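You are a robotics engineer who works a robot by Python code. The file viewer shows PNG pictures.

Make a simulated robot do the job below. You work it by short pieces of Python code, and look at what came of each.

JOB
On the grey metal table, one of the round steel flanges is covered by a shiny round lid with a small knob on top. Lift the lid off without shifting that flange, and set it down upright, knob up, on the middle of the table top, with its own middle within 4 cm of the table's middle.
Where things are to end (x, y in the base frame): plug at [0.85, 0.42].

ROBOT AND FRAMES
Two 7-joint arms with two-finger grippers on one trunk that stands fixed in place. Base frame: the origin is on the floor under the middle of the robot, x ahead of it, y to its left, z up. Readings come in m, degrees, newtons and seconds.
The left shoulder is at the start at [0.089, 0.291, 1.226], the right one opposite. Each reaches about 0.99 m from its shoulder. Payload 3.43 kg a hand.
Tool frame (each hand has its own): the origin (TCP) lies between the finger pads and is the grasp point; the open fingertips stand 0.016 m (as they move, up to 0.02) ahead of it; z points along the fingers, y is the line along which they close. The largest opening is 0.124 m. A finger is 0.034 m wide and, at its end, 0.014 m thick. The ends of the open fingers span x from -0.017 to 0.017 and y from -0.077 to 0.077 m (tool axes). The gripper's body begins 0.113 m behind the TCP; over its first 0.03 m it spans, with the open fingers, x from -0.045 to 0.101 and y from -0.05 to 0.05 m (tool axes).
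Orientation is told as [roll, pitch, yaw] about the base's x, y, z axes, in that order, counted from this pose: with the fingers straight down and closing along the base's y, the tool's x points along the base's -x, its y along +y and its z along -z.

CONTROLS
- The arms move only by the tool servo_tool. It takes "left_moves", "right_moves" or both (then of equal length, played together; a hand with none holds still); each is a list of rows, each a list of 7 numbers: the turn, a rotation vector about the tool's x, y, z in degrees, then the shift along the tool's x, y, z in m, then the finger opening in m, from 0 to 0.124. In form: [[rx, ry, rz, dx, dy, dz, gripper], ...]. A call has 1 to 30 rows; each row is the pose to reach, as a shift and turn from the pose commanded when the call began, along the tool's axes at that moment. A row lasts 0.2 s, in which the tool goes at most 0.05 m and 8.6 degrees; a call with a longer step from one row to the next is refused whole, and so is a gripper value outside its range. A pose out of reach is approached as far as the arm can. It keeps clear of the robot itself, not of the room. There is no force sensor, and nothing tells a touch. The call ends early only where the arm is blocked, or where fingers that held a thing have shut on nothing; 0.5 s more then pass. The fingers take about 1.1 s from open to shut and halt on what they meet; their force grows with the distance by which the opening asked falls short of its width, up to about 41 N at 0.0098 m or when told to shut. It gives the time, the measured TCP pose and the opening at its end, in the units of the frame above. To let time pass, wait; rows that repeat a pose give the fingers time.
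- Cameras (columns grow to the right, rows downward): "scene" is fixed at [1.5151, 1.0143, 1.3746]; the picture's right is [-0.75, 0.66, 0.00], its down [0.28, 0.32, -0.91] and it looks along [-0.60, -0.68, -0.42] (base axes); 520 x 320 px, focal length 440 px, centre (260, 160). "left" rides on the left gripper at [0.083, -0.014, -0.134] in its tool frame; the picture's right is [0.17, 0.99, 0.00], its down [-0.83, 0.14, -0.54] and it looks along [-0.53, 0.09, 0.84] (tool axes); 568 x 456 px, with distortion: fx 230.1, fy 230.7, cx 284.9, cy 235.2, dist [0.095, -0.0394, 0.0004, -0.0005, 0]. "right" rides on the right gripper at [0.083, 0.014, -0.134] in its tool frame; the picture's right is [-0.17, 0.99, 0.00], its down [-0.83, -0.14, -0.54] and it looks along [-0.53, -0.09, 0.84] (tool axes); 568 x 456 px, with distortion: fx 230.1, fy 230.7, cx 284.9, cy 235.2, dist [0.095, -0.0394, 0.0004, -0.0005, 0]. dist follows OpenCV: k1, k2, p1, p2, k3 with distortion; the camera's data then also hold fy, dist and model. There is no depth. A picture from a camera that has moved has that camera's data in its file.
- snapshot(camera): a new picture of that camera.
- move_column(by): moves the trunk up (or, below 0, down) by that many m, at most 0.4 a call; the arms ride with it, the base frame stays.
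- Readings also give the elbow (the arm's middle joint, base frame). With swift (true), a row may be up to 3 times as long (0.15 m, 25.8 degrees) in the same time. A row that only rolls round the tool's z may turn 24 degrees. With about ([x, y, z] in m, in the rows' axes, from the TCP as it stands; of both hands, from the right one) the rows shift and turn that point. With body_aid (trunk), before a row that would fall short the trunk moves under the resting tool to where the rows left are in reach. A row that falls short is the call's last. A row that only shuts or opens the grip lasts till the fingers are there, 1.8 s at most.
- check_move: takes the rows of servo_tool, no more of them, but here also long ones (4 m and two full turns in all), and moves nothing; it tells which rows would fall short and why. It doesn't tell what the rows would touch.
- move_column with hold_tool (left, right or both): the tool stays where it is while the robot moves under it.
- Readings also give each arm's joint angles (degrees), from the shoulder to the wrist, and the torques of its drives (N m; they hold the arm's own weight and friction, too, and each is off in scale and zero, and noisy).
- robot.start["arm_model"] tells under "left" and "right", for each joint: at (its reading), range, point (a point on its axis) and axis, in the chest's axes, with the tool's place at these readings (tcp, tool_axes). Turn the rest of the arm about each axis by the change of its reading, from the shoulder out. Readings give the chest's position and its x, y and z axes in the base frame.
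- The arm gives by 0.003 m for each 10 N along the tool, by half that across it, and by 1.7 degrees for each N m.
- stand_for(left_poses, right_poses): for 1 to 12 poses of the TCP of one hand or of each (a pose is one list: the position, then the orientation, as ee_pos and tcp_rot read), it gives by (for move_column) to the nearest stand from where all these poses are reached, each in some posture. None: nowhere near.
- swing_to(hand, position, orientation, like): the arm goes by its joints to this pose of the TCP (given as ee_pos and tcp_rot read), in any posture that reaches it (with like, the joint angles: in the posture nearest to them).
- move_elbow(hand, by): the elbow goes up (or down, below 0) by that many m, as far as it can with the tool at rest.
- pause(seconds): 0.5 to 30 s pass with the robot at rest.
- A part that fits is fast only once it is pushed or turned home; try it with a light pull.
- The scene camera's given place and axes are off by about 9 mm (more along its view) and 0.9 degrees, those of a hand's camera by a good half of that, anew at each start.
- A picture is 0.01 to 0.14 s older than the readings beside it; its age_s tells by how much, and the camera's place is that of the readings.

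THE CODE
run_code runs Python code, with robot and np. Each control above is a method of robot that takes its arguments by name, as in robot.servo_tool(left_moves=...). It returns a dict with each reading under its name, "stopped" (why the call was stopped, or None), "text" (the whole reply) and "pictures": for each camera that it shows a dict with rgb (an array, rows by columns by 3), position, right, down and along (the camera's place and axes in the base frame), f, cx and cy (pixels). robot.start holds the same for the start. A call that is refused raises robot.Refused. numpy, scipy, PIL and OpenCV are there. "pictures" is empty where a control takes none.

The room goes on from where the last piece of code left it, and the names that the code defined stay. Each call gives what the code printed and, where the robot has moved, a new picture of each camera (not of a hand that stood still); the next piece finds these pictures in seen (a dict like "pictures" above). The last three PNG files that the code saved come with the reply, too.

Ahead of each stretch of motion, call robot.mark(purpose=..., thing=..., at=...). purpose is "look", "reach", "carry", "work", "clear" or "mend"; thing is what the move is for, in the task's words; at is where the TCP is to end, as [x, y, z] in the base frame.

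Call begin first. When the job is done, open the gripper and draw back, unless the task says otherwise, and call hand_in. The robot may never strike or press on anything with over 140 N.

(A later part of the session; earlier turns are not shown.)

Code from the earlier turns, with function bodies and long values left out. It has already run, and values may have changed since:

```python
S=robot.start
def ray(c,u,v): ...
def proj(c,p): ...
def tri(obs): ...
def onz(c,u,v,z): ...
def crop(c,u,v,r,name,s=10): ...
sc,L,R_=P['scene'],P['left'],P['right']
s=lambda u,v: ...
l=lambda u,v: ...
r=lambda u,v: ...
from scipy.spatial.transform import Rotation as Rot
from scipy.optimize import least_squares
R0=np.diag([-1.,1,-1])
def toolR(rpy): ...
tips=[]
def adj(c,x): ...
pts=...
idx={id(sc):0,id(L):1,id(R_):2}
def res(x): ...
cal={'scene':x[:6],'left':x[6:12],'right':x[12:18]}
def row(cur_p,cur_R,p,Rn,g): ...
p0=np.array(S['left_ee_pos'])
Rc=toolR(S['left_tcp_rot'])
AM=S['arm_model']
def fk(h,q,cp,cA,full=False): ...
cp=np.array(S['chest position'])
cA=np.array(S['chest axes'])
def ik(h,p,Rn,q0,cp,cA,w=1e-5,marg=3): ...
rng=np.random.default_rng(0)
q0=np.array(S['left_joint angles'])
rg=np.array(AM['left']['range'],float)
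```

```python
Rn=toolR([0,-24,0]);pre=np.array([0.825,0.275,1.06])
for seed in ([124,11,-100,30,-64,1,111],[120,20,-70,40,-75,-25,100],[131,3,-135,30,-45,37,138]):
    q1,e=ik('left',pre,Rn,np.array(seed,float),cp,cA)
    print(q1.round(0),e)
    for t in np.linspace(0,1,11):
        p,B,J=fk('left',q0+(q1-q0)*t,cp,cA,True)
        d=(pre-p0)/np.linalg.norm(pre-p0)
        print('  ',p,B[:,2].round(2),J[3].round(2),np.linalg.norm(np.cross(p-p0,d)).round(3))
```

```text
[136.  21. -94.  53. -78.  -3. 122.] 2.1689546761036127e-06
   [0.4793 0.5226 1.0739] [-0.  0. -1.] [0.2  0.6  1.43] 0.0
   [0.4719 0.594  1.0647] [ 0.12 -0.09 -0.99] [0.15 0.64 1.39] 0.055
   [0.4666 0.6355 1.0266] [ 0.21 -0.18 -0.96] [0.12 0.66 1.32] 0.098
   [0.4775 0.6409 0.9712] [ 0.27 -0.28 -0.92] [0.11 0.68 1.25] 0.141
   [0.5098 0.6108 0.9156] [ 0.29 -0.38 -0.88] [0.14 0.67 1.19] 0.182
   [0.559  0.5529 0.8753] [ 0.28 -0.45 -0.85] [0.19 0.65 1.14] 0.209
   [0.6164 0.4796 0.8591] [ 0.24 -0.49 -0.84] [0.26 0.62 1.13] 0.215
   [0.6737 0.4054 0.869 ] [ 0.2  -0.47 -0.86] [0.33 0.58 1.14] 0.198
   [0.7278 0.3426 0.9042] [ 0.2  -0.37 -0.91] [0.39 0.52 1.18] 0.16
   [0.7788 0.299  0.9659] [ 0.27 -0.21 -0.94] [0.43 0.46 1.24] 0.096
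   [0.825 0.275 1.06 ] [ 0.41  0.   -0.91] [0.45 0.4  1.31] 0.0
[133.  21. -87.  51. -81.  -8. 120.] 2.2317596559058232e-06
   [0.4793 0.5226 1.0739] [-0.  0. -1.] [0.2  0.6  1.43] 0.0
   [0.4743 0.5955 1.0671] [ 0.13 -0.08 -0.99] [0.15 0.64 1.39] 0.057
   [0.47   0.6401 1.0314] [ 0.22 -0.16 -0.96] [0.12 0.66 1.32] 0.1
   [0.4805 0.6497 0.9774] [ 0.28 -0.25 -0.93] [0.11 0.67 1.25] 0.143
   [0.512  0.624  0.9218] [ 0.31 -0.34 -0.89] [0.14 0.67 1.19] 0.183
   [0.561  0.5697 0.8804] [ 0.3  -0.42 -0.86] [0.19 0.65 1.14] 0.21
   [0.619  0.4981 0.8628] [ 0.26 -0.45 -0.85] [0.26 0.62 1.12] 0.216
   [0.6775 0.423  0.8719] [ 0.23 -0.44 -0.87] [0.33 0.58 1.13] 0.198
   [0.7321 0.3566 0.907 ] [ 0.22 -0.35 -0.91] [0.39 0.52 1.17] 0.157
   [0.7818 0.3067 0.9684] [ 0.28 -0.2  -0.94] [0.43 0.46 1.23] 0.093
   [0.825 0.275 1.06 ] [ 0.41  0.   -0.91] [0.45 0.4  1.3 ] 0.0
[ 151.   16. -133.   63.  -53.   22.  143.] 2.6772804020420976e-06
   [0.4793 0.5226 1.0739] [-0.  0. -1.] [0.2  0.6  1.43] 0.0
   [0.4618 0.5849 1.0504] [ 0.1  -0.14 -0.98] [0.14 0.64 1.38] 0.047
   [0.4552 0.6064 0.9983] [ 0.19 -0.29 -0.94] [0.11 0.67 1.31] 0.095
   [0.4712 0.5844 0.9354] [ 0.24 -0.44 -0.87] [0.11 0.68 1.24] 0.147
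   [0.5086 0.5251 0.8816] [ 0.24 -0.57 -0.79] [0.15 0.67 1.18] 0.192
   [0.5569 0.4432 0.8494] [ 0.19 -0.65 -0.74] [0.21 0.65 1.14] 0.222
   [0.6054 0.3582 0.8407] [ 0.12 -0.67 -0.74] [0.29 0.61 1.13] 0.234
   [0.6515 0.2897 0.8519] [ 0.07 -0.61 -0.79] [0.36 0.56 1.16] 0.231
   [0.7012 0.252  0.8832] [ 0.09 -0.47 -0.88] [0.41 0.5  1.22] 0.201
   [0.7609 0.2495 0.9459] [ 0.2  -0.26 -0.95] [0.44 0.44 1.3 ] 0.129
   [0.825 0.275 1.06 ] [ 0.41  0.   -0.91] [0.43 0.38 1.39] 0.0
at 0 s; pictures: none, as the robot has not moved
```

```python
q1,e=ik('left',pre,Rn,np.array([128,11,-110,30,-60,10,120.]),cp,cA);print(q1.round(1))
d=(pre-p0)/np.linalg.norm(pre-p0)
def path(qs,n=8):
    return [fk('left',a+(b-a)*t,cp,cA,True) for a,b in zip(qs[:-1],qs[1:]) for t in np.linspace(0,1,n+1)[1:]]
def f(qm):
    o=[];pp=p0;Bp=Rc
    for p,B,J in path([q0,qm,q1]):
        o+=list((p-pp)*4);o+=list(Rot.from_matrix(Bp.T@B).as_rotvec()*0.6);pp=p;Bp=B
        zmin=1.08 if p[0]<0.72 else 1.055
        o.append(10*max(0,zmin-p[2]))
    return np.array(o)
best=[]
for k in range(8):
    o=least_squares(f,np.clip((q0+q1)/2+rng.normal(0,20,7),rg[:,0]+6,rg[:,1]-6),bounds=(rg[:,0]+5,rg[:,1]-5),max_nfev=60)
    best.append((o.cost,o.x));print(round(o.cost,4),o.x.round(0))
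qm=min(best,key=lambda a:a[0])[1]
for p,B,J in path([q0,qm,q1]):print(p,B[:,2].round(2),B[:,1].round(2),J[3].round(2))
```

```text
[ 140.1   20.3 -105.7   55.9  -72.2    5.3  127.1]
0.2426 [128.  86. -66. 123. -72.  10. 133.]
0.2434 [127.  86. -69. 115. -67.  16. 124.]
0.2426 [128.  86. -66. 123. -72.  10. 133.]
0.2426 [128.  86. -66. 123. -72.  10. 133.]
0.2426 [128.  86. -66. 123. -72.  10. 133.]
0.2426 [128.  86. -66. 123. -72.  10. 133.]
0.244 [125.  87. -67. 119. -65.  13. 127.]
0.2426 [128.  86. -66. 123. -72.  10. 133.]
[0.4615 0.5623 1.0914] [ 0.11 -0.02 -0.99] [-0.11  0.99 -0.03] [0.15 0.62 1.42]
[0.4477 0.584  1.0945] [ 0.21 -0.05 -0.98] [-0.18  0.98 -0.09] [0.1  0.64 1.4 ]
[0.444  0.5877 1.0887] [ 0.3  -0.1  -0.95] [-0.21  0.96 -0.17] [0.07 0.65 1.36]
[0.4529 0.575  1.0815] [ 0.38 -0.17 -0.91] [-0.2   0.95 -0.26] [0.06 0.66 1.32]
[0.4723 0.5488 1.0797] [ 0.45 -0.23 -0.86] [-0.15  0.93 -0.32] [0.06 0.67 1.28]
[0.4977 0.5128 1.0877] [ 0.5  -0.29 -0.82] [-0.06  0.93 -0.37] [0.08 0.68 1.25]
[0.5236 0.4716 1.1067] [ 0.55 -0.33 -0.77] [ 0.04  0.93 -0.37] [0.11 0.68 1.24]
[0.5453 0.4302 1.1351] [ 0.59 -0.35 -0.73] [ 0.14  0.93 -0.34] [0.14 0.67 1.25]
[0.5905 0.411  1.1247] [ 0.54 -0.38 -0.75] [ 0.13  0.92 -0.37] [0.2  0.66 1.25]
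[0.6329 0.3893 1.1105] [ 0.49 -0.39 -0.78] [ 0.12  0.92 -0.38] [0.25 0.64 1.26]
[0.6721 0.3667 1.0941] [ 0.45 -0.37 -0.81] [ 0.1   0.93 -0.37] [0.29 0.61 1.27]
[0.7077 0.3444 1.0776] [ 0.41 -0.33 -0.85] [ 0.08  0.94 -0.33] [0.34 0.58 1.28]
[0.7403 0.3239 1.0634] [ 0.39 -0.27 -0.88] [ 0.06  0.96 -0.27] [0.37 0.54 1.3 ]
[0.7703 0.3058 1.0541] [ 0.37 -0.19 -0.91] [ 0.04  0.98 -0.19] [0.4  0.5  1.31]
[0.7984 0.2899 1.0522] [ 0.38 -0.1  -0.92] [ 0.02  0.99 -0.1 ] [0.43 0.45 1.32]
[0.825 0.275 1.06 ] [ 0.41  0.   -0.91] [-0.  1. -0.] [0.44 0.4  1.33]
at 0 s; pictures: none, as the robot has not moved
```

```python
pre=np.array([0.825,0.275,1.06])
def low(p,B):return min((p+B@[a,b,0.016])[2] for a in(-.017,.017) for b in(-.077,.077))
def f(qm):
    o=[];pp=p0;Bp=Rc
    for p,B,J in path([q0,qm,q1]):
        o+=list((p-pp)*4);o+=list(Rot.from_matrix(Bp.T@B).as_rotvec()*0.6);pp=p;Bp=B
        zmin=1.065 if p[0]<0.70 else 1.03
        o.append(20*max(0,zmin-low(p,B)))
    return np.array(o)
qm=least_squares(f,qm,bounds=(rg[:,0]+5,rg[:,1]-5),max_nfev=80).x;print(qm.round(1))
for p,B,J in path([q0,qm,q1]):print(p,round(low(p,B),3),B[:,2].round(2),J[3].round(2),(p+B@[0.101,0,-0.113]).round(3))
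pm,Bm=fk('left',qm,cp,cA)
rpy=lambda B:list(Rot.from_matrix(B@R0).as_euler('xyz',degrees=True))
print(pm,rpy(Bm))
```

```text
[130.8  90.5 -63.6 127.8 -72.1   7.9 125.4]
[0.4623 0.5609 1.0961] 1.077 [ 0.12 -0.   -0.99] [0.14 0.62 1.42] [0.349 0.553 1.197]
[0.4483 0.5828 1.1046] 1.081 [ 0.22 -0.02 -0.97] [0.1  0.63 1.4 ] [0.326 0.571 1.193]
[0.4431 0.5885 1.1041] 1.075 [ 0.32 -0.06 -0.95] [0.06 0.65 1.37] [0.312 0.578 1.18 ]
[0.4494 0.579  1.1015] 1.067 [ 0.41 -0.11 -0.9 ] [0.04 0.66 1.33] [0.312 0.573 1.165]
[0.4657 0.5568 1.1032] 1.064 [ 0.49 -0.17 -0.85] [0.04 0.67 1.29] [0.322 0.559 1.152]
[0.4882 0.5251 1.1136] 1.072 [ 0.56 -0.22 -0.8 ] [0.06 0.67 1.26] [0.341 0.537 1.148]
[0.5115 0.4877 1.1343] 1.093 [ 0.62 -0.26 -0.74] [0.08 0.68 1.25] [0.363 0.512 1.154]
[0.531  0.4486 1.1644] 1.127 [ 0.68 -0.29 -0.68] [0.11 0.68 1.24] [0.384 0.485 1.169]
[0.5795 0.4286 1.1542] 1.112 [ 0.62 -0.34 -0.71] [0.17 0.67 1.25] [0.433 0.467 1.168]
[0.6254 0.4053 1.1386] 1.094 [ 0.56 -0.36 -0.75] [0.23 0.65 1.26] [0.481 0.444 1.162]
[0.6675 0.3802 1.1193] 1.074 [ 0.51 -0.35 -0.79] [0.28 0.62 1.27] [0.525 0.418 1.154]
[0.7055 0.3551 1.0987] 1.055 [ 0.46 -0.32 -0.83] [0.33 0.59 1.29] [0.565 0.39  1.144]
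[0.7394 0.3316 1.0794] 1.039 [ 0.42 -0.27 -0.87] [0.37 0.55 1.3 ] [0.601 0.361 1.134]
[0.7702 0.3106 1.0646] 1.029 [ 0.39 -0.19 -0.9 ] [0.4  0.5  1.31] [0.633 0.332 1.126]
[0.7985 0.2922 1.0571] 1.028 [ 0.39 -0.1  -0.92] [0.43 0.45 1.32] [0.662 0.303 1.121]
[0.825 0.275 1.06 ] 1.038 [ 0.41  0.   -0.91] [0.44 0.4  1.33] [0.687 0.275 1.122]
[0.531  0.4486 1.1644] [np.float64(-15.115037152021387), np.float64(-45.406446240137356), np.float64(-2.4993464417795352)]
at 0 s; pictures: none, as the robot has not moved
```

```python
robot.mark(purpose='reach',thing='shiny round lid',at=[float(a) for a in pre])
fl=lambda a:[float(b) for b in a]
o=robot.swing_to(hand='left',position=fl(pm),orientation=fl(rpy(Bm)),like=fl(qm));print(o['text'])
qa=np.array(o['left_joint angles'])
cp=np.array(o['chest position']);cA=np.array(o['chest axes'])
ok=o['stopped'] is None and min(low(p,B) for p,B,J in path([qa,q1]))>1.02
if ok:
    o=robot.swing_to(hand='left',position=fl(pre),orientation=[0,-24,0],like=fl(q1));print(o['text'])
```

```text
clock: 6.9
left_ee_pos: [0.5305, 0.4482, 1.1643]
left_tcp_rot: [-15.3, -45.0, -2.0]
left_opening: 0.1239
left_joint angles: [115.1, 90.6, -47.8, 128.0, -72.2, 8.0, 126.0]
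left_joint torques: [9.04, 2.37, 8.19, -2.31, 1.74, -0.3, 0.17]
left_elbow: [0.1133, 0.6765, 1.2457]
right_ee_pos: [0.5108, 0.0067, 1.1232]
right_tcp_rot: [0.2, -0.1, -0.3]
right_opening: 0.124
right_joint angles: [169.6, -1.8, -116.5, 93.5, -58.0, 45.8, -172.5]
right_joint torques: [21.53, 6.23, 8.1, -11.05, -0.02, -0.23, 0.35]
right_elbow: [0.356, -0.2523, 1.5022]
trunk travel left (down, up): [-0.381, 0.209]
chest position: [0.0711, -0.0003, 1.2366]
chest axes: [[0.8495, 0.0, -0.5275], [0.0, 1.0, 0.0], [0.5275, 0.0, 0.8495]]
at 7 s; pictures: scene, left
```

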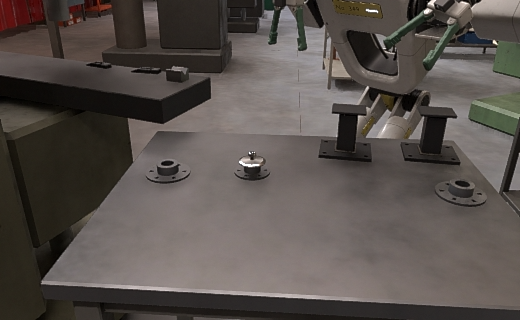

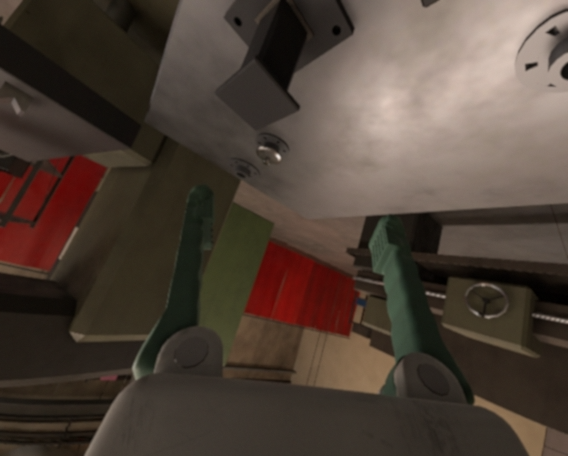

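```python
V1=dict(seen)
for p,B,J in path([qa,q1]):print(p,round(low(p,B),3),B[:,2].round(2),J[3].round(2),(p+B@[0.101,0,-0.113]).round(3))
from scipy.spatial.transform import Slerp
def line(pa,Ra,pb,Rb,ga,gb,n,ease=True):
    sl=Slerp([0,1],Rot.from_matrix([Ra,Rb]));rows=[]
    for t in np.linspace(0,1,n+1)[1:]:
        u=0.5*t+0.5*(3*t*t-2*t**3) if ease else t
        rows.append(fl(row(pa,Ra,pa+(np.array(pb)-pa)*u,sl(min(u,1)).as_matrix(),ga+(gb-ga)*t)))
    return rows
pa=np.array(o['left_ee_pos']);Ra=toolR(o['left_tcp_rot'])
rows=line(pa,Ra,pre,Rn,0.124,0.06,12)
more=[fl(row(pa,Ra,p,Rn,0.06)) for p in ([0.878,0.275,0.938],[0.878,0.275,0.99],[0.848,0.42,0.97],[0.848,0.42,0.915])]
print(robot.check_move(left_moves=rows+more)['text'])
```

```text
[0.5785 0.4249 1.1484] 1.104 [ 0.62 -0.36 -0.7 ] [0.17 0.67 1.24] [0.432 0.463 1.161]
[0.6243 0.3965 1.1274] 1.078 [ 0.55 -0.4  -0.73] [0.23 0.65 1.24] [0.48  0.437 1.15 ]
[0.6657 0.3659 1.1036] 1.053 [ 0.49 -0.41 -0.77] [0.28 0.62 1.25] [0.524 0.407 1.138]
[0.7024 0.3363 1.0798] 1.031 [ 0.43 -0.39 -0.81] [0.33 0.59 1.26] [0.564 0.376 1.126]
[0.7352 0.3111 1.0593] 1.014 [ 0.39 -0.33 -0.86] [0.37 0.55 1.27] [0.599 0.346 1.116]
[0.7656 0.2925 1.0461] 1.007 [ 0.37 -0.25 -0.9 ] [0.4  0.5  1.29] [0.631 0.318 1.11 ]
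[0.7954 0.2809 1.0448] 1.014 [ 0.37 -0.13 -0.92] [0.43 0.45 1.31] [0.66  0.295 1.111]
[0.8251 0.2747 1.06  ] 1.038 [ 0.41 -0.   -0.91] [0.44 0.4  1.33] [0.687 0.275 1.122]
every row is in reach
at 7 s; pictures: scene
```

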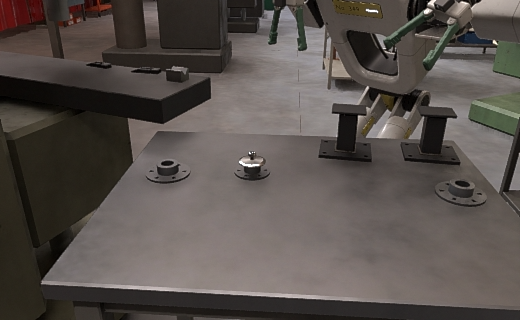

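```python
pre=np.array([0.848,0.275,1.005])
robot.mark(purpose='reach',thing='shiny round lid',at=fl(pre))
rows=line(pa,Ra,pre,Rn,0.124,0.055,12)
o=robot.servo_tool(left_moves=rows);print(o['text'])
```

```text
clock: 9.8
left_ee_pos: [0.8488, 0.2747, 1.0081]
left_tcp_rot: [-0.1, -24.3, -0.3]
left_opening: 0.055
left_joint angles: [130.8, 18.3, -95.7, 46.7, -72.3, -3.3, 118.2]
left_joint torques: [31.4, 0.02, 6.26, -0.76, 0.85, -0.22, 0.12]
left_elbow: [0.4617, 0.3818, 1.2813]
right_ee_pos: [0.5104, 0.0069, 1.1235]
right_tcp_rot: [0.2, -0.2, -0.3]
right_opening: 0.124
right_joint angles: [169.6, -1.8, -116.6, 93.5, -57.8, 45.8, -172.4]
right_joint torques: [21.15, 6.91, 8.01, -10.79, 0.02, -0.37, 0.39]
right_elbow: [0.356, -0.2523, 1.5022]
left joints allow a turn about the tool's z of: [320.0, -60.0]
trunk travel left (down, up): [-0.381, 0.209]
chest position: [0.0706, 0.0001, 1.2369]
chest axes: [[0.8499, -0.0003, -0.527], [0.0001, 1.0, -0.0004], [0.527, 0.0003, 0.8499]]
at 10 s; pictures: scene, left
```

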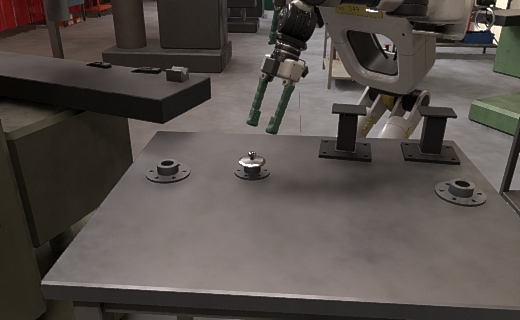

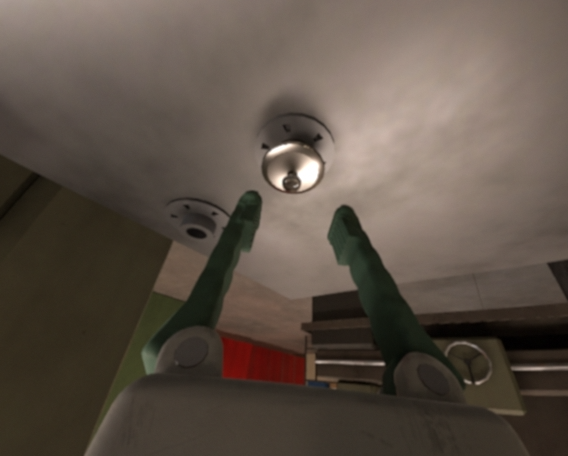

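```python
V2=dict(seen)
crop(V2['left'],296,170,70,'a.png',8)
crop(V2['scene'],262,135,55,'b.png',10)
crop(V1['left'],262,155,35,'c.png',14)
L3=adj(V2['left'],cal['left']);print(proj(L3,[0.8795,0.2746,0.9311]),proj(V2['left'],[0.8795,0.2746,0.9311]))
print({a:b for a,b in V2['left'].items() if a!='rgb'})
```

```text
[295.5029 184.9479] [285.5862 186.821 ]
{'position': array([0.7169, 0.2617, 1.095 ]), 'right': array([-0.1439,  0.9871, -0.0692]), 'down': array([0.5372, 0.1367, 0.8322]), 'along': array([ 0.8311,  0.0825, -0.55  ]), 'f': 230.1, 'cx': 284.9, 'cy': 235.2, 'fy': 230.7, 'dist': array([ 0.095 , -0.0394,  0.0004, -0.0005,  0.    ]), 'model': 'radial', 'age_s': 0.051}
at 10 s; pictures: a.png, b.png, c.png
```

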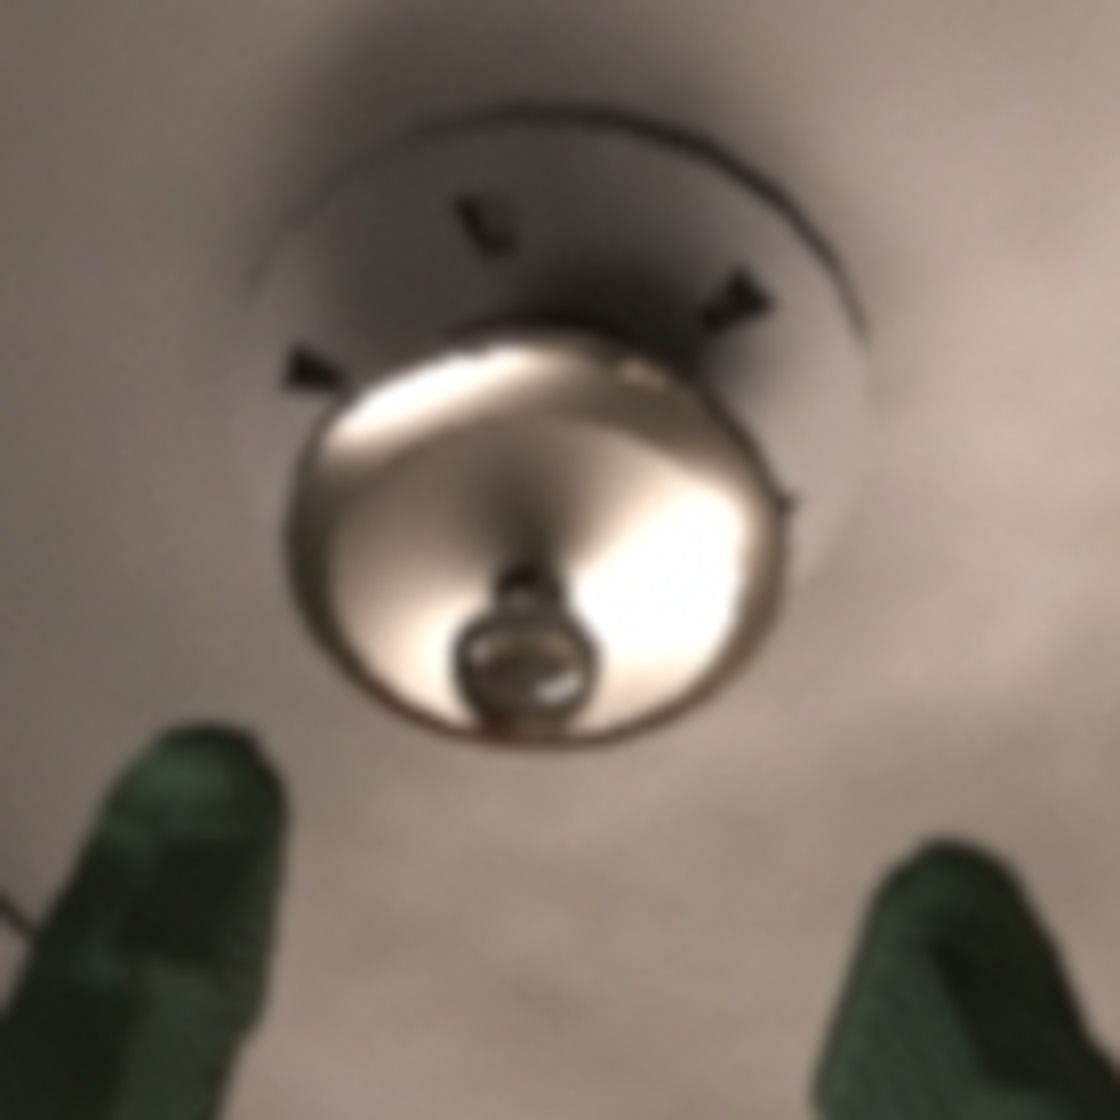

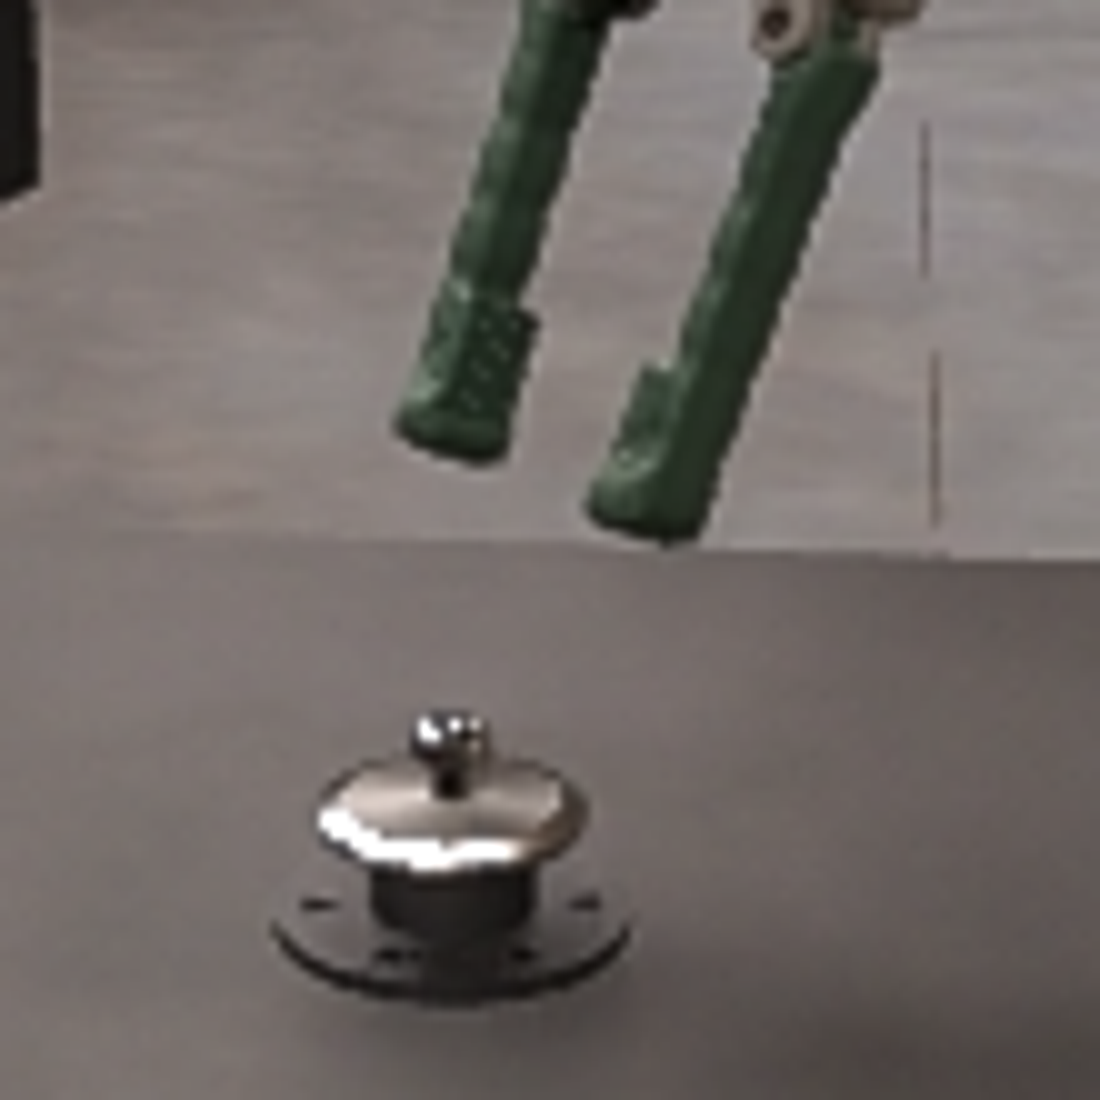

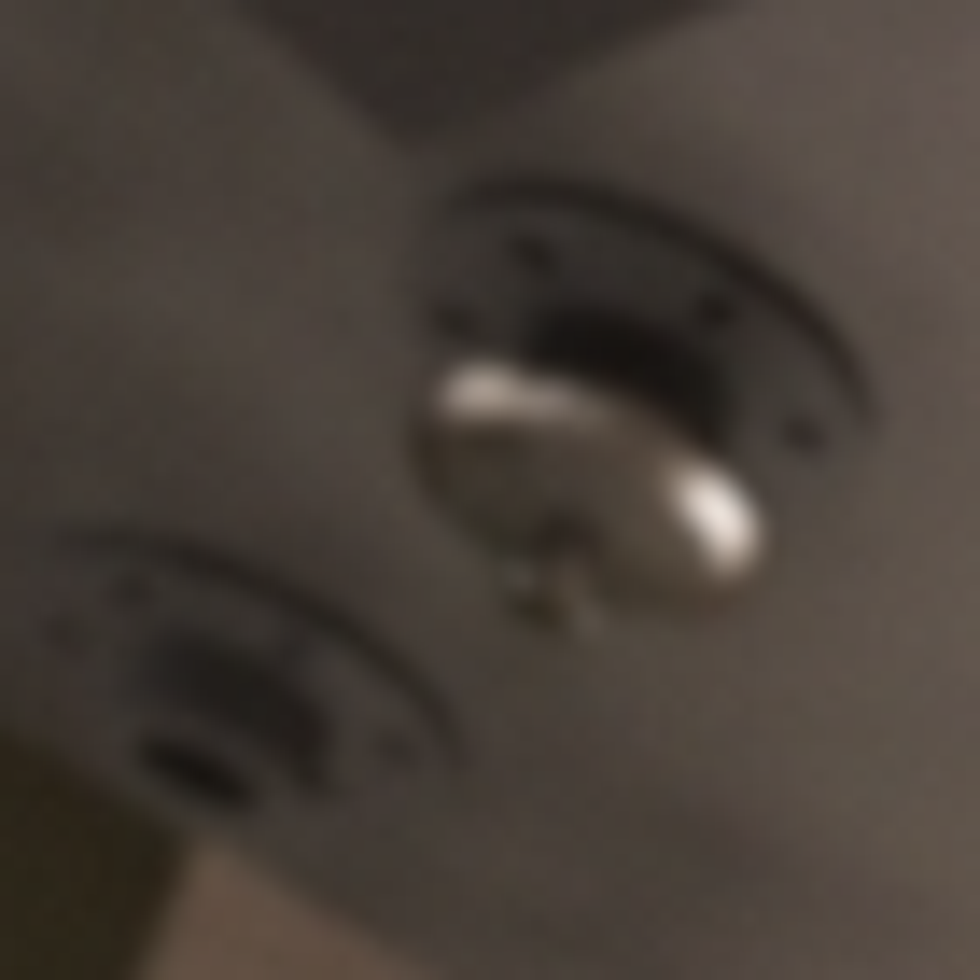

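```python
La,Lb=V1['left'],V2['left']
idx[id(La)]=3;idx[id(Lb)]=4
a_=lambda u,v:(Lb,226+u/8,100+v/8)
c_=lambda u,v:(La,227+u/14,120+v/14)
s_=lambda u,v:(sc,222+u/16,135+v/16)
b_=lambda u,v:(L,105+u/14,290+v/14)
pts['knob']=[s_(481,302),b_(440,700),a_(526,667),c_(556,592)]
pts['fl1']=pts['fl1'][:3]+[c_(195,772),(Lb,196.5,233.5)]
pts['h1']=[b_(348,397),a_(310,370),c_(455,318)]
pts['h2']=[b_(468,297),a_(487,225),c_(528,252)]
pts['h3']=[b_(705,343),a_(738,300),c_(712,308)]
for k in ('p1a','p1t'):pts.pop(k,None)
names=list(pts)
pb=np.array(o['left_ee_pos']);Rb=toolR(o['left_tcp_rot'])
tips2=[(pb+Rb@[0,-0.0335,0.0135],np.array([252.2,123.2])),(pb+Rb@[0,0.0335,0.0135],np.array([271.5,131.2]))]
sym=[(4,pb,Rb,(251.6,199.6),(344.5,214.4),[0.011,0.0335,0.0135],0.0015),(1,p0,Rc,(200.4,198),(390,227.2),[0.011,0.070,0.009],0.002),(1,p0,Rc,(191.2,352),(434,379.2),[0.02,0.035,-0.10],0.02)]
n=len(names)
def res(x):
    cs=[adj(c,x[6*i:6*i+6]) for i,c in ((0,sc),(1,L),(2,R_),(1,La),(1,Lb))]
    o=[]
    for j,nm in enumerate(names):
        for c,u,v in pts[nm]: o+=list((proj(cs[idx[id(c)]],x[18+3*j:21+3*j])-[u,v])/0.5)
    for p,q in tips:o+=list((proj(cs[0],p)-q)/1.0)
    for p,q in tips2:o+=list((proj(cs[0],p)-q)/0.6)
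    for k,(ci,pp,RR,u1,u2,pr,sg) in enumerate(sym):
        w=x[18+3*n+3*k:21+3*n+3*k]
        o+=list((proj(cs[ci],pp+RR@(w*[1,-1,1]))-u1)/1.0)+list((proj(cs[ci],pp+RR@w)-u2)/1.0)+list((w-pr)/sg)
    o+=list(x[:3]/0.7)+list(x[3:6]/0.007)
    for i in (1,2):o+=list(x[6*i:6*i+3]/0.4)+list(x[6*i+3:6*i+6]/0.004)
    return np.array(o)
x0=np.r_[np.zeros(18),np.concatenate([tri(pts[k])[0] for k in names]),np.concatenate([k[5] for k in sym])]
x=least_squares(res,x0,loss='soft_l1',f_scale=1.5,x_scale='jac').x
print(x[:18].reshape(3,6));print(res(x).round(1))
for j,k in enumerate(names):print(k,x[18+3*j:21+3*j])
print(x[18+3*n:].reshape(-1,3))
cal={'scene':x[:6],'left':x[6:12],'right':x[12:18]}
sc2=adj(sc,cal['scene']);L3=adj(Lb,cal['left']);L2=adj(L,cal['left'])
knob=x[18+3*names.index('knob'):][:3]
print('knob dia',145/8/230*((knob-L3['position'])@L3['along']))
for nm,(u,v) in {'neck base':(481,388),'rim':(484,425),'table':(485,598)}.items():
    oo,dd=ray(sc2,*s_(u,v)[1:]);t=((knob-oo)[:2]@dd[:2])/(dd[:2]@dd[:2]);print(nm,oo+t*dd)
```

```text
[[ 0.0065  0.3185 -0.1012  0.0027  0.0047 -0.0038]
 [-0.0694 -0.9438 -0.2511 -0.0059  0.0045 -0.0078]
 [-0.0608 -0.1882  0.3545 -0.0014  0.0025 -0.0013]]
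[ 0.3  0.3 -0.1  0.3  0.4  0.2 -0.1  0.   0.7  0.  -0.   0.1 -0.6  0.3
 -0.1  1.3 -1.7 -0.2  0.8  0.3 -0.5 -0.4 -0.5  0.   0.3 -0.  -0.8  0.8
 -0.2 -0.2  0.4  0.1 -0.1  0.   0.  -0.   0.1  0.1 -0.1  0.   0.2 -1.4
  0.3  0.1 -0.3 -0.1  0.2  0.3 -0.1  0.1  0.3  0.3 -0.1  0.1  0.9  0.
 -0.3  0.   2.7  0.6 -0.6  0.2 -0.5 -0.1  0.1 -0.  -0.3 -0.   0.2 -0.
 -0.5 -0.2  0.2 -0.1 -0.8 -0.1  0.3 -0.   0.4 -0.4  0.   0.  -0.8  0.5
  0.3  0.4 -0.1 -0.2 -0.1  0.1  0.1 -0.3  0.   0.  -0.2  0.2  0.7 -1.1
  0.3 -0.8 -0.2 -0.6 -0.1 -0.4  0.3 -0.1 -1.4 -0.9  0.5  0.3  0.2 -0.2
  0.   0.9 -0.  -0.2 -0.4 -0.2 -0.2 -2.4 -0.1 -0.9  0.  -0.4 -0.1  0.5
 -0.2  0.  -0.3  0.   0.5 -0.1  0.4  0.7 -0.5 -0.2 -2.4 -0.6 -1.5  1.1
 -1.9 -0.2 -0.5  0.9 -0.3  0.6 -0.3]
A [ 0.9196 -0.1313  0.8806]
fl1 [1.042  0.1402 0.9088]
knob [0.8816 0.2715 0.9294]
fl3 [0.5918 0.6643 0.9065]
p1b [0.5175 0.3639 0.8872]
p1c [0.6875 0.3198 0.8891]
p1d [0.6014 0.4278 0.8879]
p1t2 [0.6569 0.3285 1.0065]
p1t3 [0.6017 0.3962 1.0049]
p1t4 [0.5502 0.3561 1.0055]
p2t [0.4423 0.5577 1.0045]
p2t2 [0.4968 0.4899 1.0044]
p2t3 [0.3903 0.5169 1.0044]
p2b [0.4432 0.5893 0.89  ]
p2b2 [0.4435 0.4145 0.8866]
p2b3 [0.3579 0.5238 0.8884]
h1 [0.8764 0.2375 0.886 ]
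h2 [0.8515 0.2583 0.8858]
h3 [0.8555 0.2915 0.8863]
[[ 0.011   0.0349  0.0135]
 [ 0.0062  0.0698  0.0073]
 [ 0.0158  0.0355 -0.1064]]
knob dia 0.018629176227180463
neck base [0.8816 0.2715 0.9166]
rim [0.8813 0.2718 0.9103]
table [0.8812 0.2719 0.8804]
at 10 s; pictures: none, as the robot has not moved
```

```python
cmd_p=pm+Bm@np.array(rows[-1][3:6]);cmd_R=Bm@Rot.from_rotvec(np.radians(rows[-1][:3])).as_matrix()
print(cmd_p,rpy(cmd_R))
knob=np.array([0.8816,0.2715,0.930])
G=knob-Rn@[0.002,0,0.011];print(G)
tgt=G-Rn[:,2]*0.007
robot.mark(purpose='reach',thing='shiny round lid',at=fl(G))
rows=line(pb,Rb,tgt,Rn,0.055,0.036,5)
o=robot.servo_tool(left_moves=rows);print(o['text'],tgt)
V3={k:robot.snapshot(camera=k)['pictures'][k] for k in('left','scene')}
crop(V3['left'],296,200,70,'a.png',8)
crop(V3['scene'],255,155,35,'b.png',15)
print(proj(adj(V3['left'],cal['left']),knob))
```

```text
[0.8486 0.2737 1.007 ] [np.float64(0.12693569346170566), np.float64(-24.4108267511393), np.float64(-0.42013915946593894)]
[0.879  0.2715 0.9409]
clock: 11.1
left_ee_pos: [0.877, 0.2697, 0.9474]
left_tcp_rot: [0.4, -24.2, -0.1]
left_opening: 0.036
left_joint angles: [125.2, 10.3, -98.9, 29.9, -66.1, 0.1, 111.2]
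left_joint torques: [32.78, 0.84, 4.91, -1.18, 1.12, -0.27, 0.2]
left_elbow: [0.4716, 0.3278, 1.244]
right_ee_pos: [0.5108, 0.0067, 1.1232]
right_tcp_rot: [0.2, -0.2, -0.3]
right_opening: 0.124
right_joint angles: [169.6, -1.9, -116.6, 93.5, -57.9, 45.8, -172.4]
right_joint torques: [21.45, 6.67, 8.03, -10.64, 0.06, -0.27, 0.35]
right_elbow: [0.356, -0.2523, 1.5022]
left joints allow a turn about the tool's z of: [320.0, -250.0]
trunk travel left (down, up): [-0.381, 0.209]
chest position: [0.0712, -0.0004, 1.2368]
chest axes: [[0.8496, 0.0001, -0.5274], [0.0, 1.0, 0.0001], [0.5274, -0.0001, 0.8496]] [0.8761 0.2715 0.9473]
[298.7533 214.4399]
at 11 s; pictures: scene, left, a.png, b.png
```

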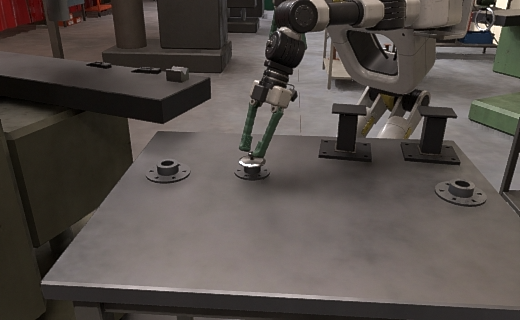

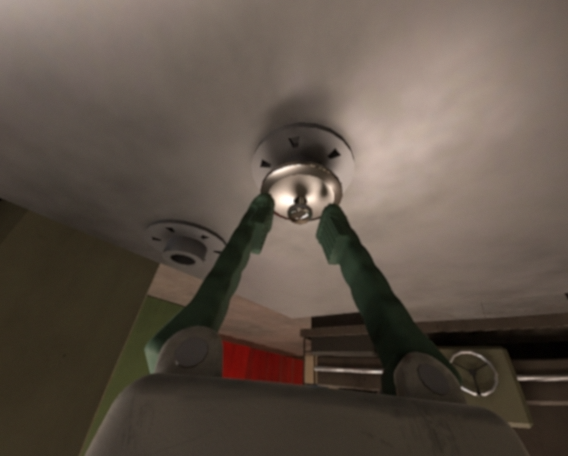

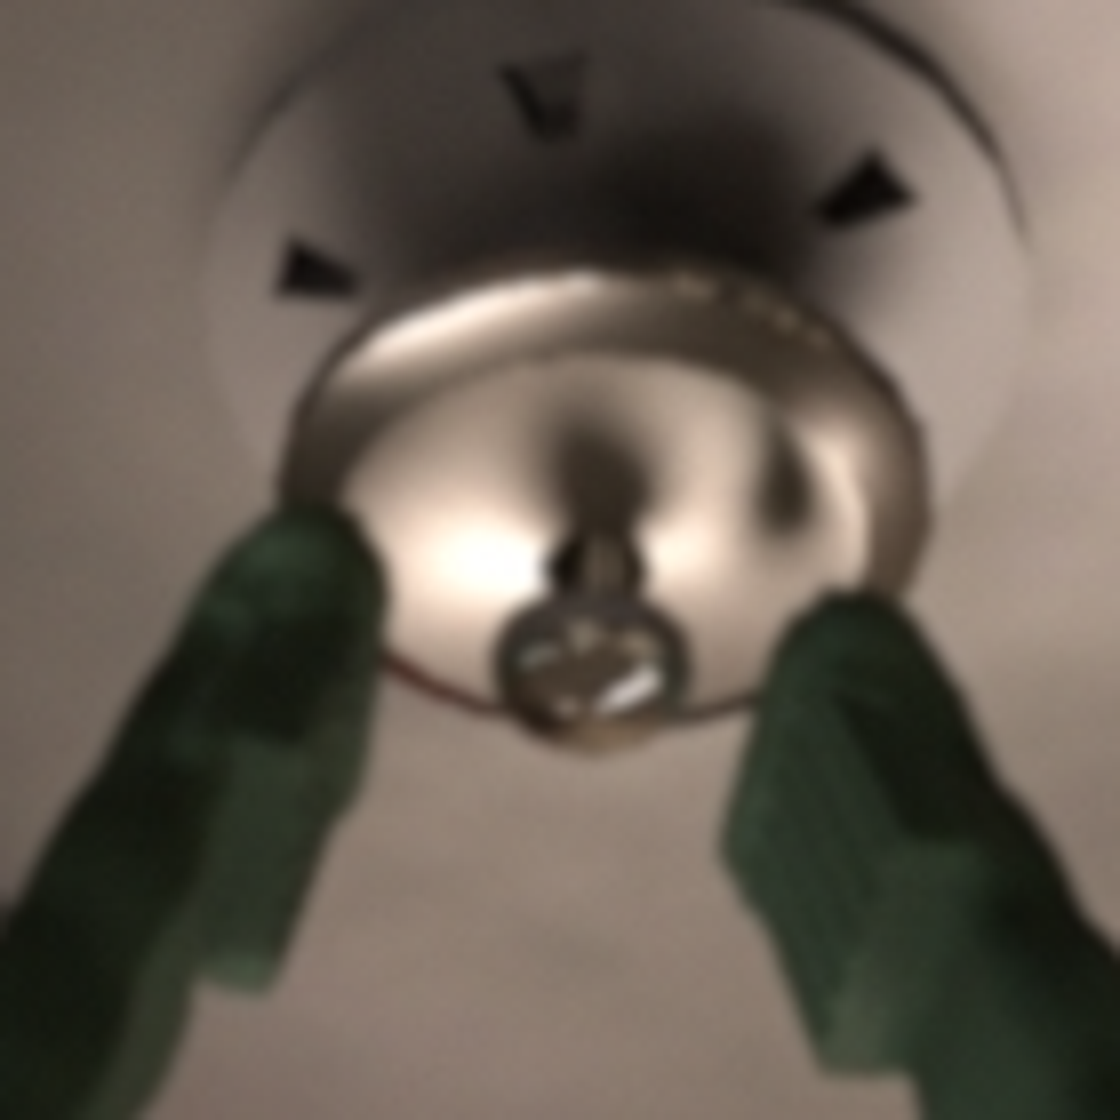

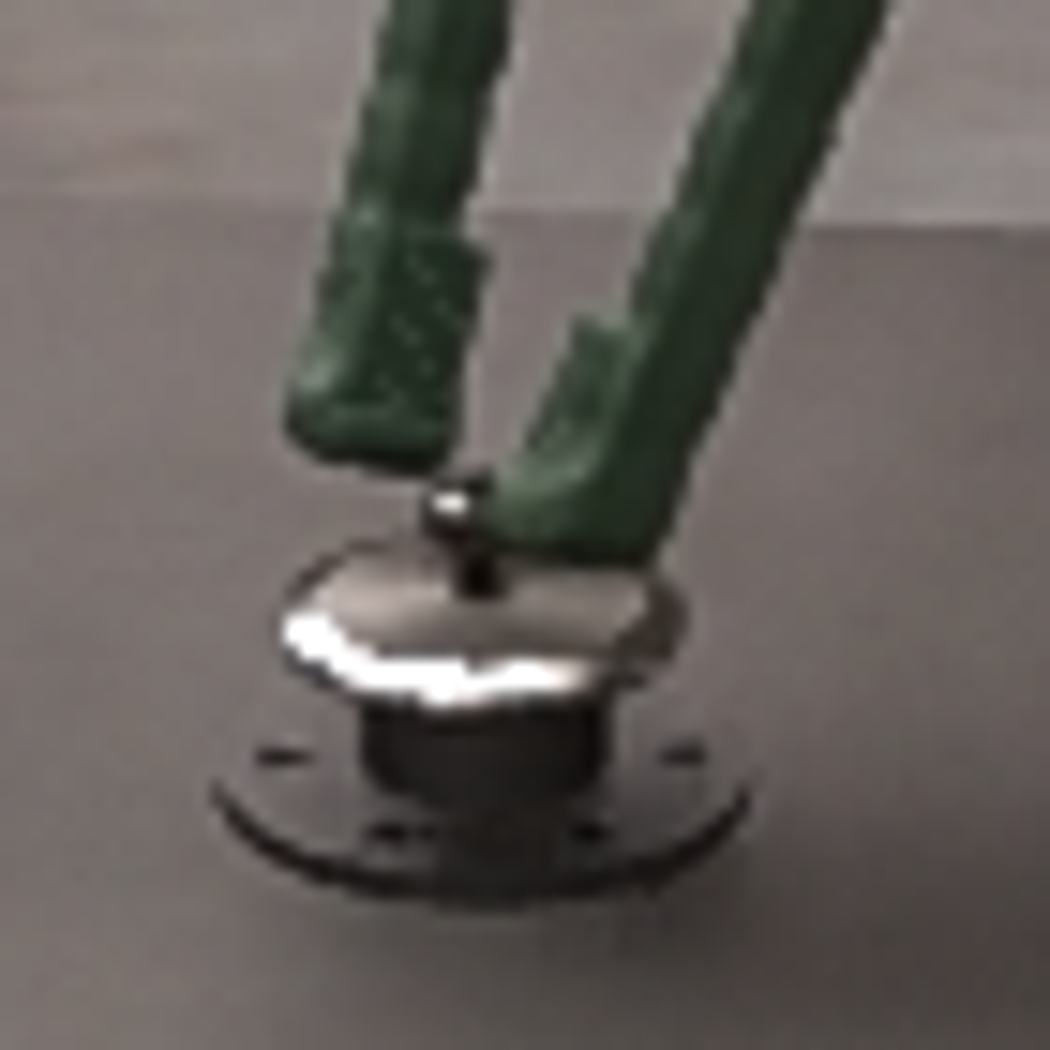

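```python
pc=np.array(o['left_ee_pos']);Rcur=toolR(o['left_tcp_rot'])
print(Rcur.T@(knob-pc), Rcur.T@(tri([(adj(V3['left'],cal['left']),300.0,213.75),(sc2,)+s_(481,302)[1:]])[0]-pc))
robot.mark(purpose='reach',thing='shiny round lid',at=fl(pc+Rcur@[0.001,0.0022,0.007]))
rows=[[0,0,0,0.0006,0.0018,0.004,0.032],[0,0,0,0.001,0.0022,0.007,0.028],[0,0,0,0.001,0.0022,0.007,0.024],[0,0,0,0.001,0.0022,0.007,0.019],[0,0,0,0.001,0.0022,0.007,0.0125]]
o=robot.servo_tool(left_moves=rows);print(o['text'])
V4={k:robot.snapshot(camera=k)['pictures'][k] for k in('left','scene')}
crop(V4['left'],296,200,70,'a.png',8)
crop(V4['scene'],255,155,35,'b.png',15)
```

```text
[0.0029 0.0017 0.0178] [0.0035 0.0019 0.017 ]
clock: 13.1
left_ee_pos: [0.8775, 0.2726, 0.9398]
left_tcp_rot: [0.3, -24.2, 0.1]
left_opening: 0.0208
left_joint angles: [124.5, 10.5, -98.9, 29.6, -65.4, 0.0, 110.8]
left_joint torques: [33.15, -0.04, 4.55, -1.41, 0.95, -0.21, 0.15]
left_elbow: [0.4743, 0.329, 1.2403]
right_ee_pos: [0.5107, 0.0068, 1.1233]
right_tcp_rot: [0.2, -0.1, -0.3]
right_opening: 0.124
right_joint angles: [169.6, -1.9, -116.6, 93.5, -57.8, 45.8, -172.4]
right_joint torques: [21.62, 6.33, 7.86, -10.92, -0.01, -0.27, 0.37]
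right_elbow: [0.356, -0.2523, 1.5022]
left joints allow a turn about the tool's z of: [320.0, -250.0]
trunk travel left (down, up): [-0.381, 0.209]
chest position: [0.071, -0.0003, 1.2368]
chest axes: [[0.8497, 0.0, -0.5273], [0.0, 1.0, 0.0], [0.5273, 0.0, 0.8497]]
at 13 s; pictures: scene, left, a.png, b.png
```

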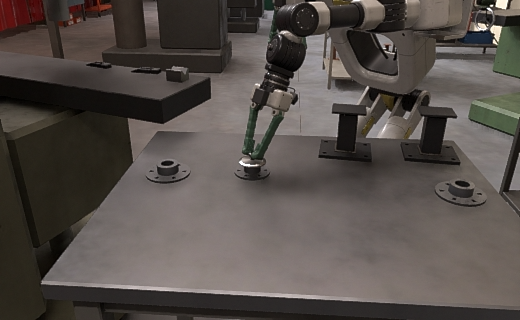

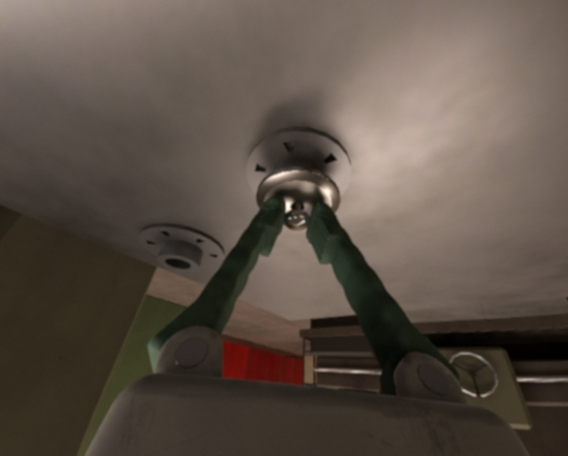

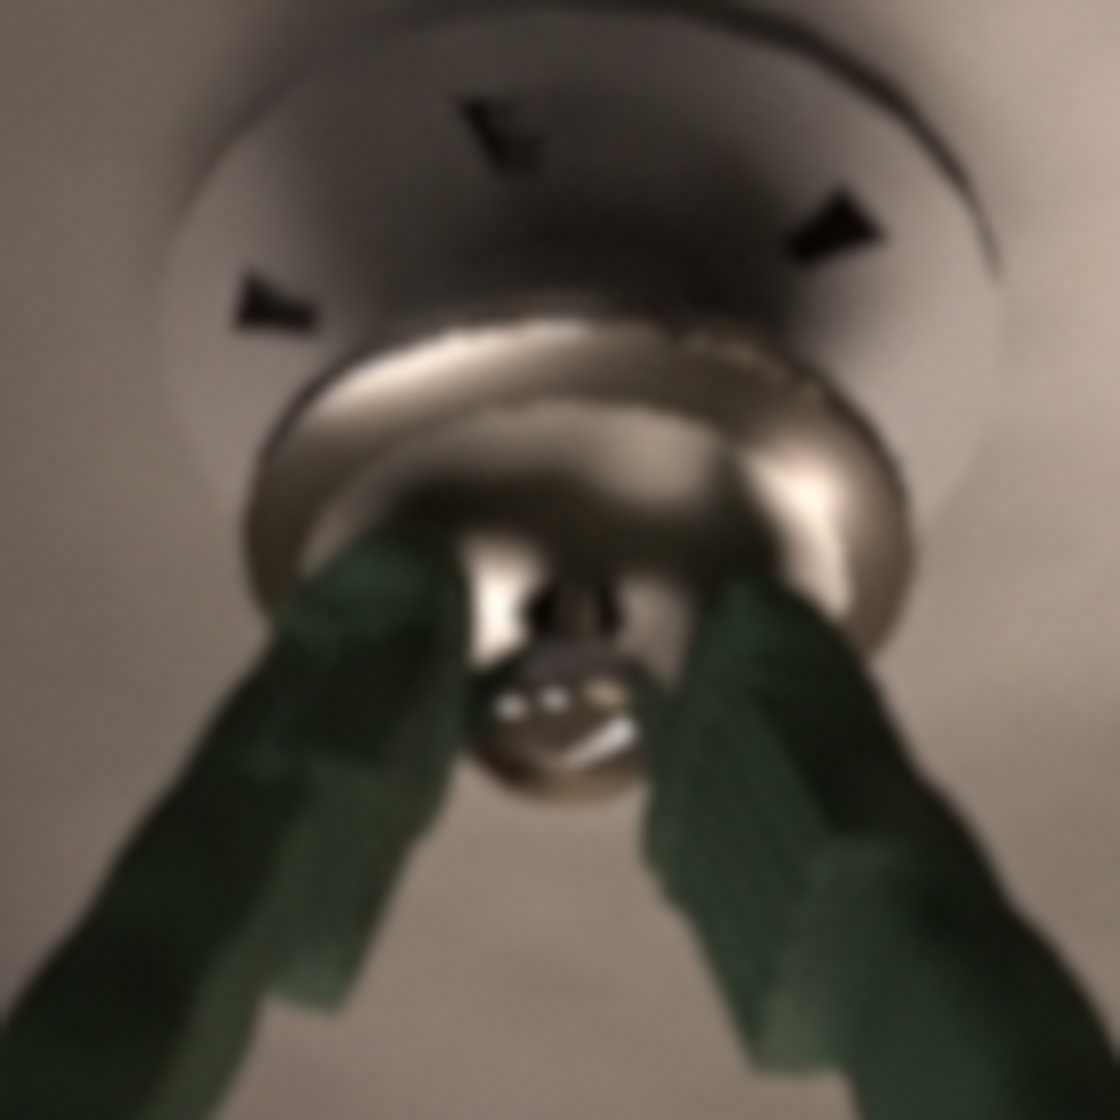

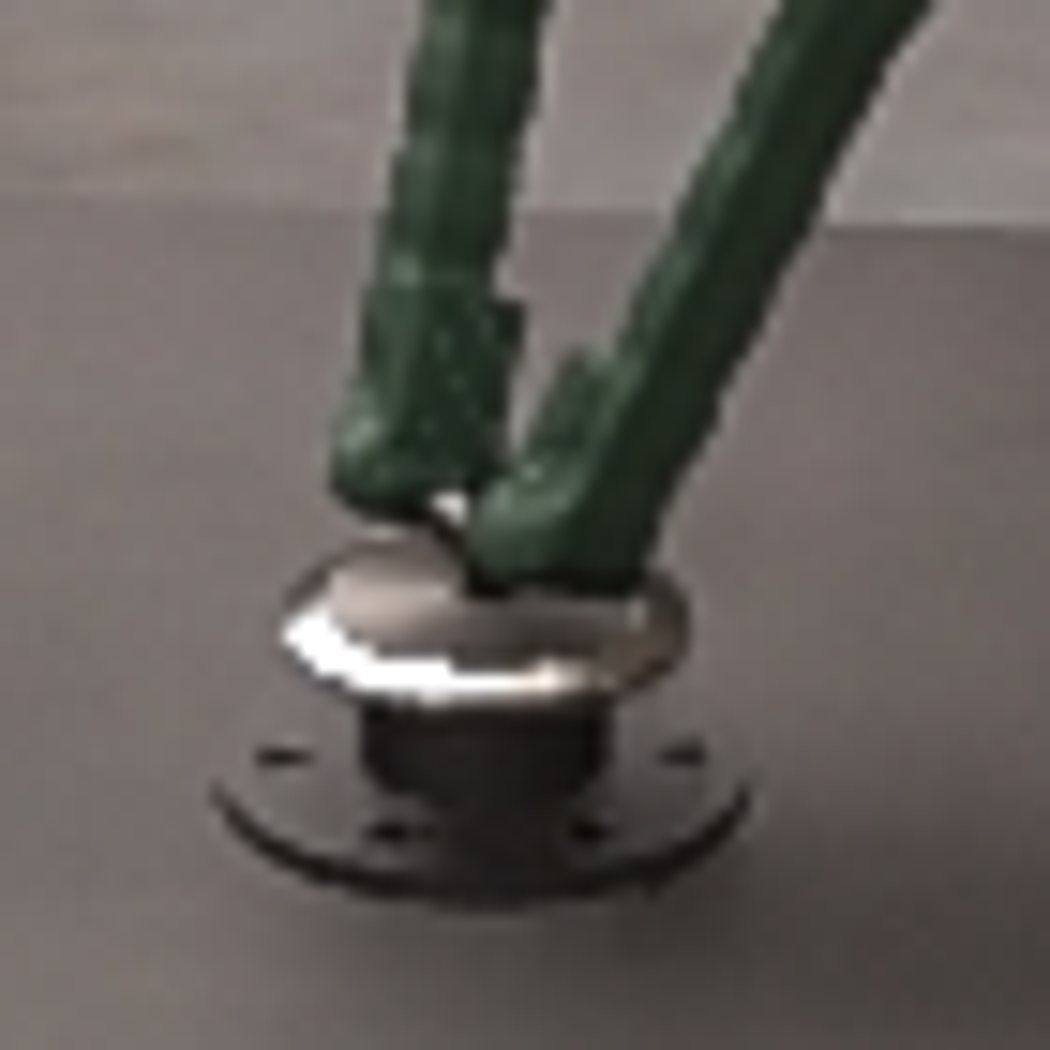

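```python
pg=np.array(o['left_ee_pos']);Rg=toolR(o['left_tcp_rot'])
robot.mark(purpose='carry',thing='shiny round lid',at=fl(pg+[0,0,0.05]))
rows=[fl(row(pg,Rg,pg+[0,0,dz],Rg,0.0125)) for dz in (0.002,0.006,0.012,0.02,0.031,0.042,0.05)]
o=robot.servo_tool(left_moves=rows);print(o['text'])
V5={k:robot.snapshot(camera=k)['pictures'][k] for k in('left','scene')}
crop(V5['left'],296,170,80,'a.png',7)
crop(V5['scene'],255,150,35,'b.png',15)
```

```text
clock: 14.9
left_ee_pos: [0.8771, 0.2733, 0.9914]
left_tcp_rot: [0.3, -24.2, 0.1]
left_opening: 0.0208
left_joint angles: [128.7, 9.6, -98.1, 27.5, -69.8, 1.2, 109.4]
left_joint torques: [33.04, 0.47, 3.94, -1.5, 0.96, -0.22, 0.18]
left_elbow: [0.4716, 0.3244, 1.2694]
right_ee_pos: [0.5107, 0.0065, 1.1232]
right_tcp_rot: [0.2, -0.1, -0.3]
right_opening: 0.124
right_joint angles: [169.6, -1.9, -116.6, 93.5, -57.8, 45.8, -172.4]
right_joint torques: [21.6, 6.5, 8.06, -10.99, 0.07, -0.32, 0.37]
right_elbow: [0.356, -0.2523, 1.5022]
left joints allow a turn about the tool's z of: [320.0, -80.0]
trunk travel left (down, up): [-0.381, 0.209]
chest position: [0.071, -0.0006, 1.2368]
chest axes: [[0.8497, 0.0001, -0.5273], [0.0, 1.0, 0.0002], [0.5273, -0.0002, 0.8497]]
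at 15 s; pictures: scene, left, a.png, b.png
```

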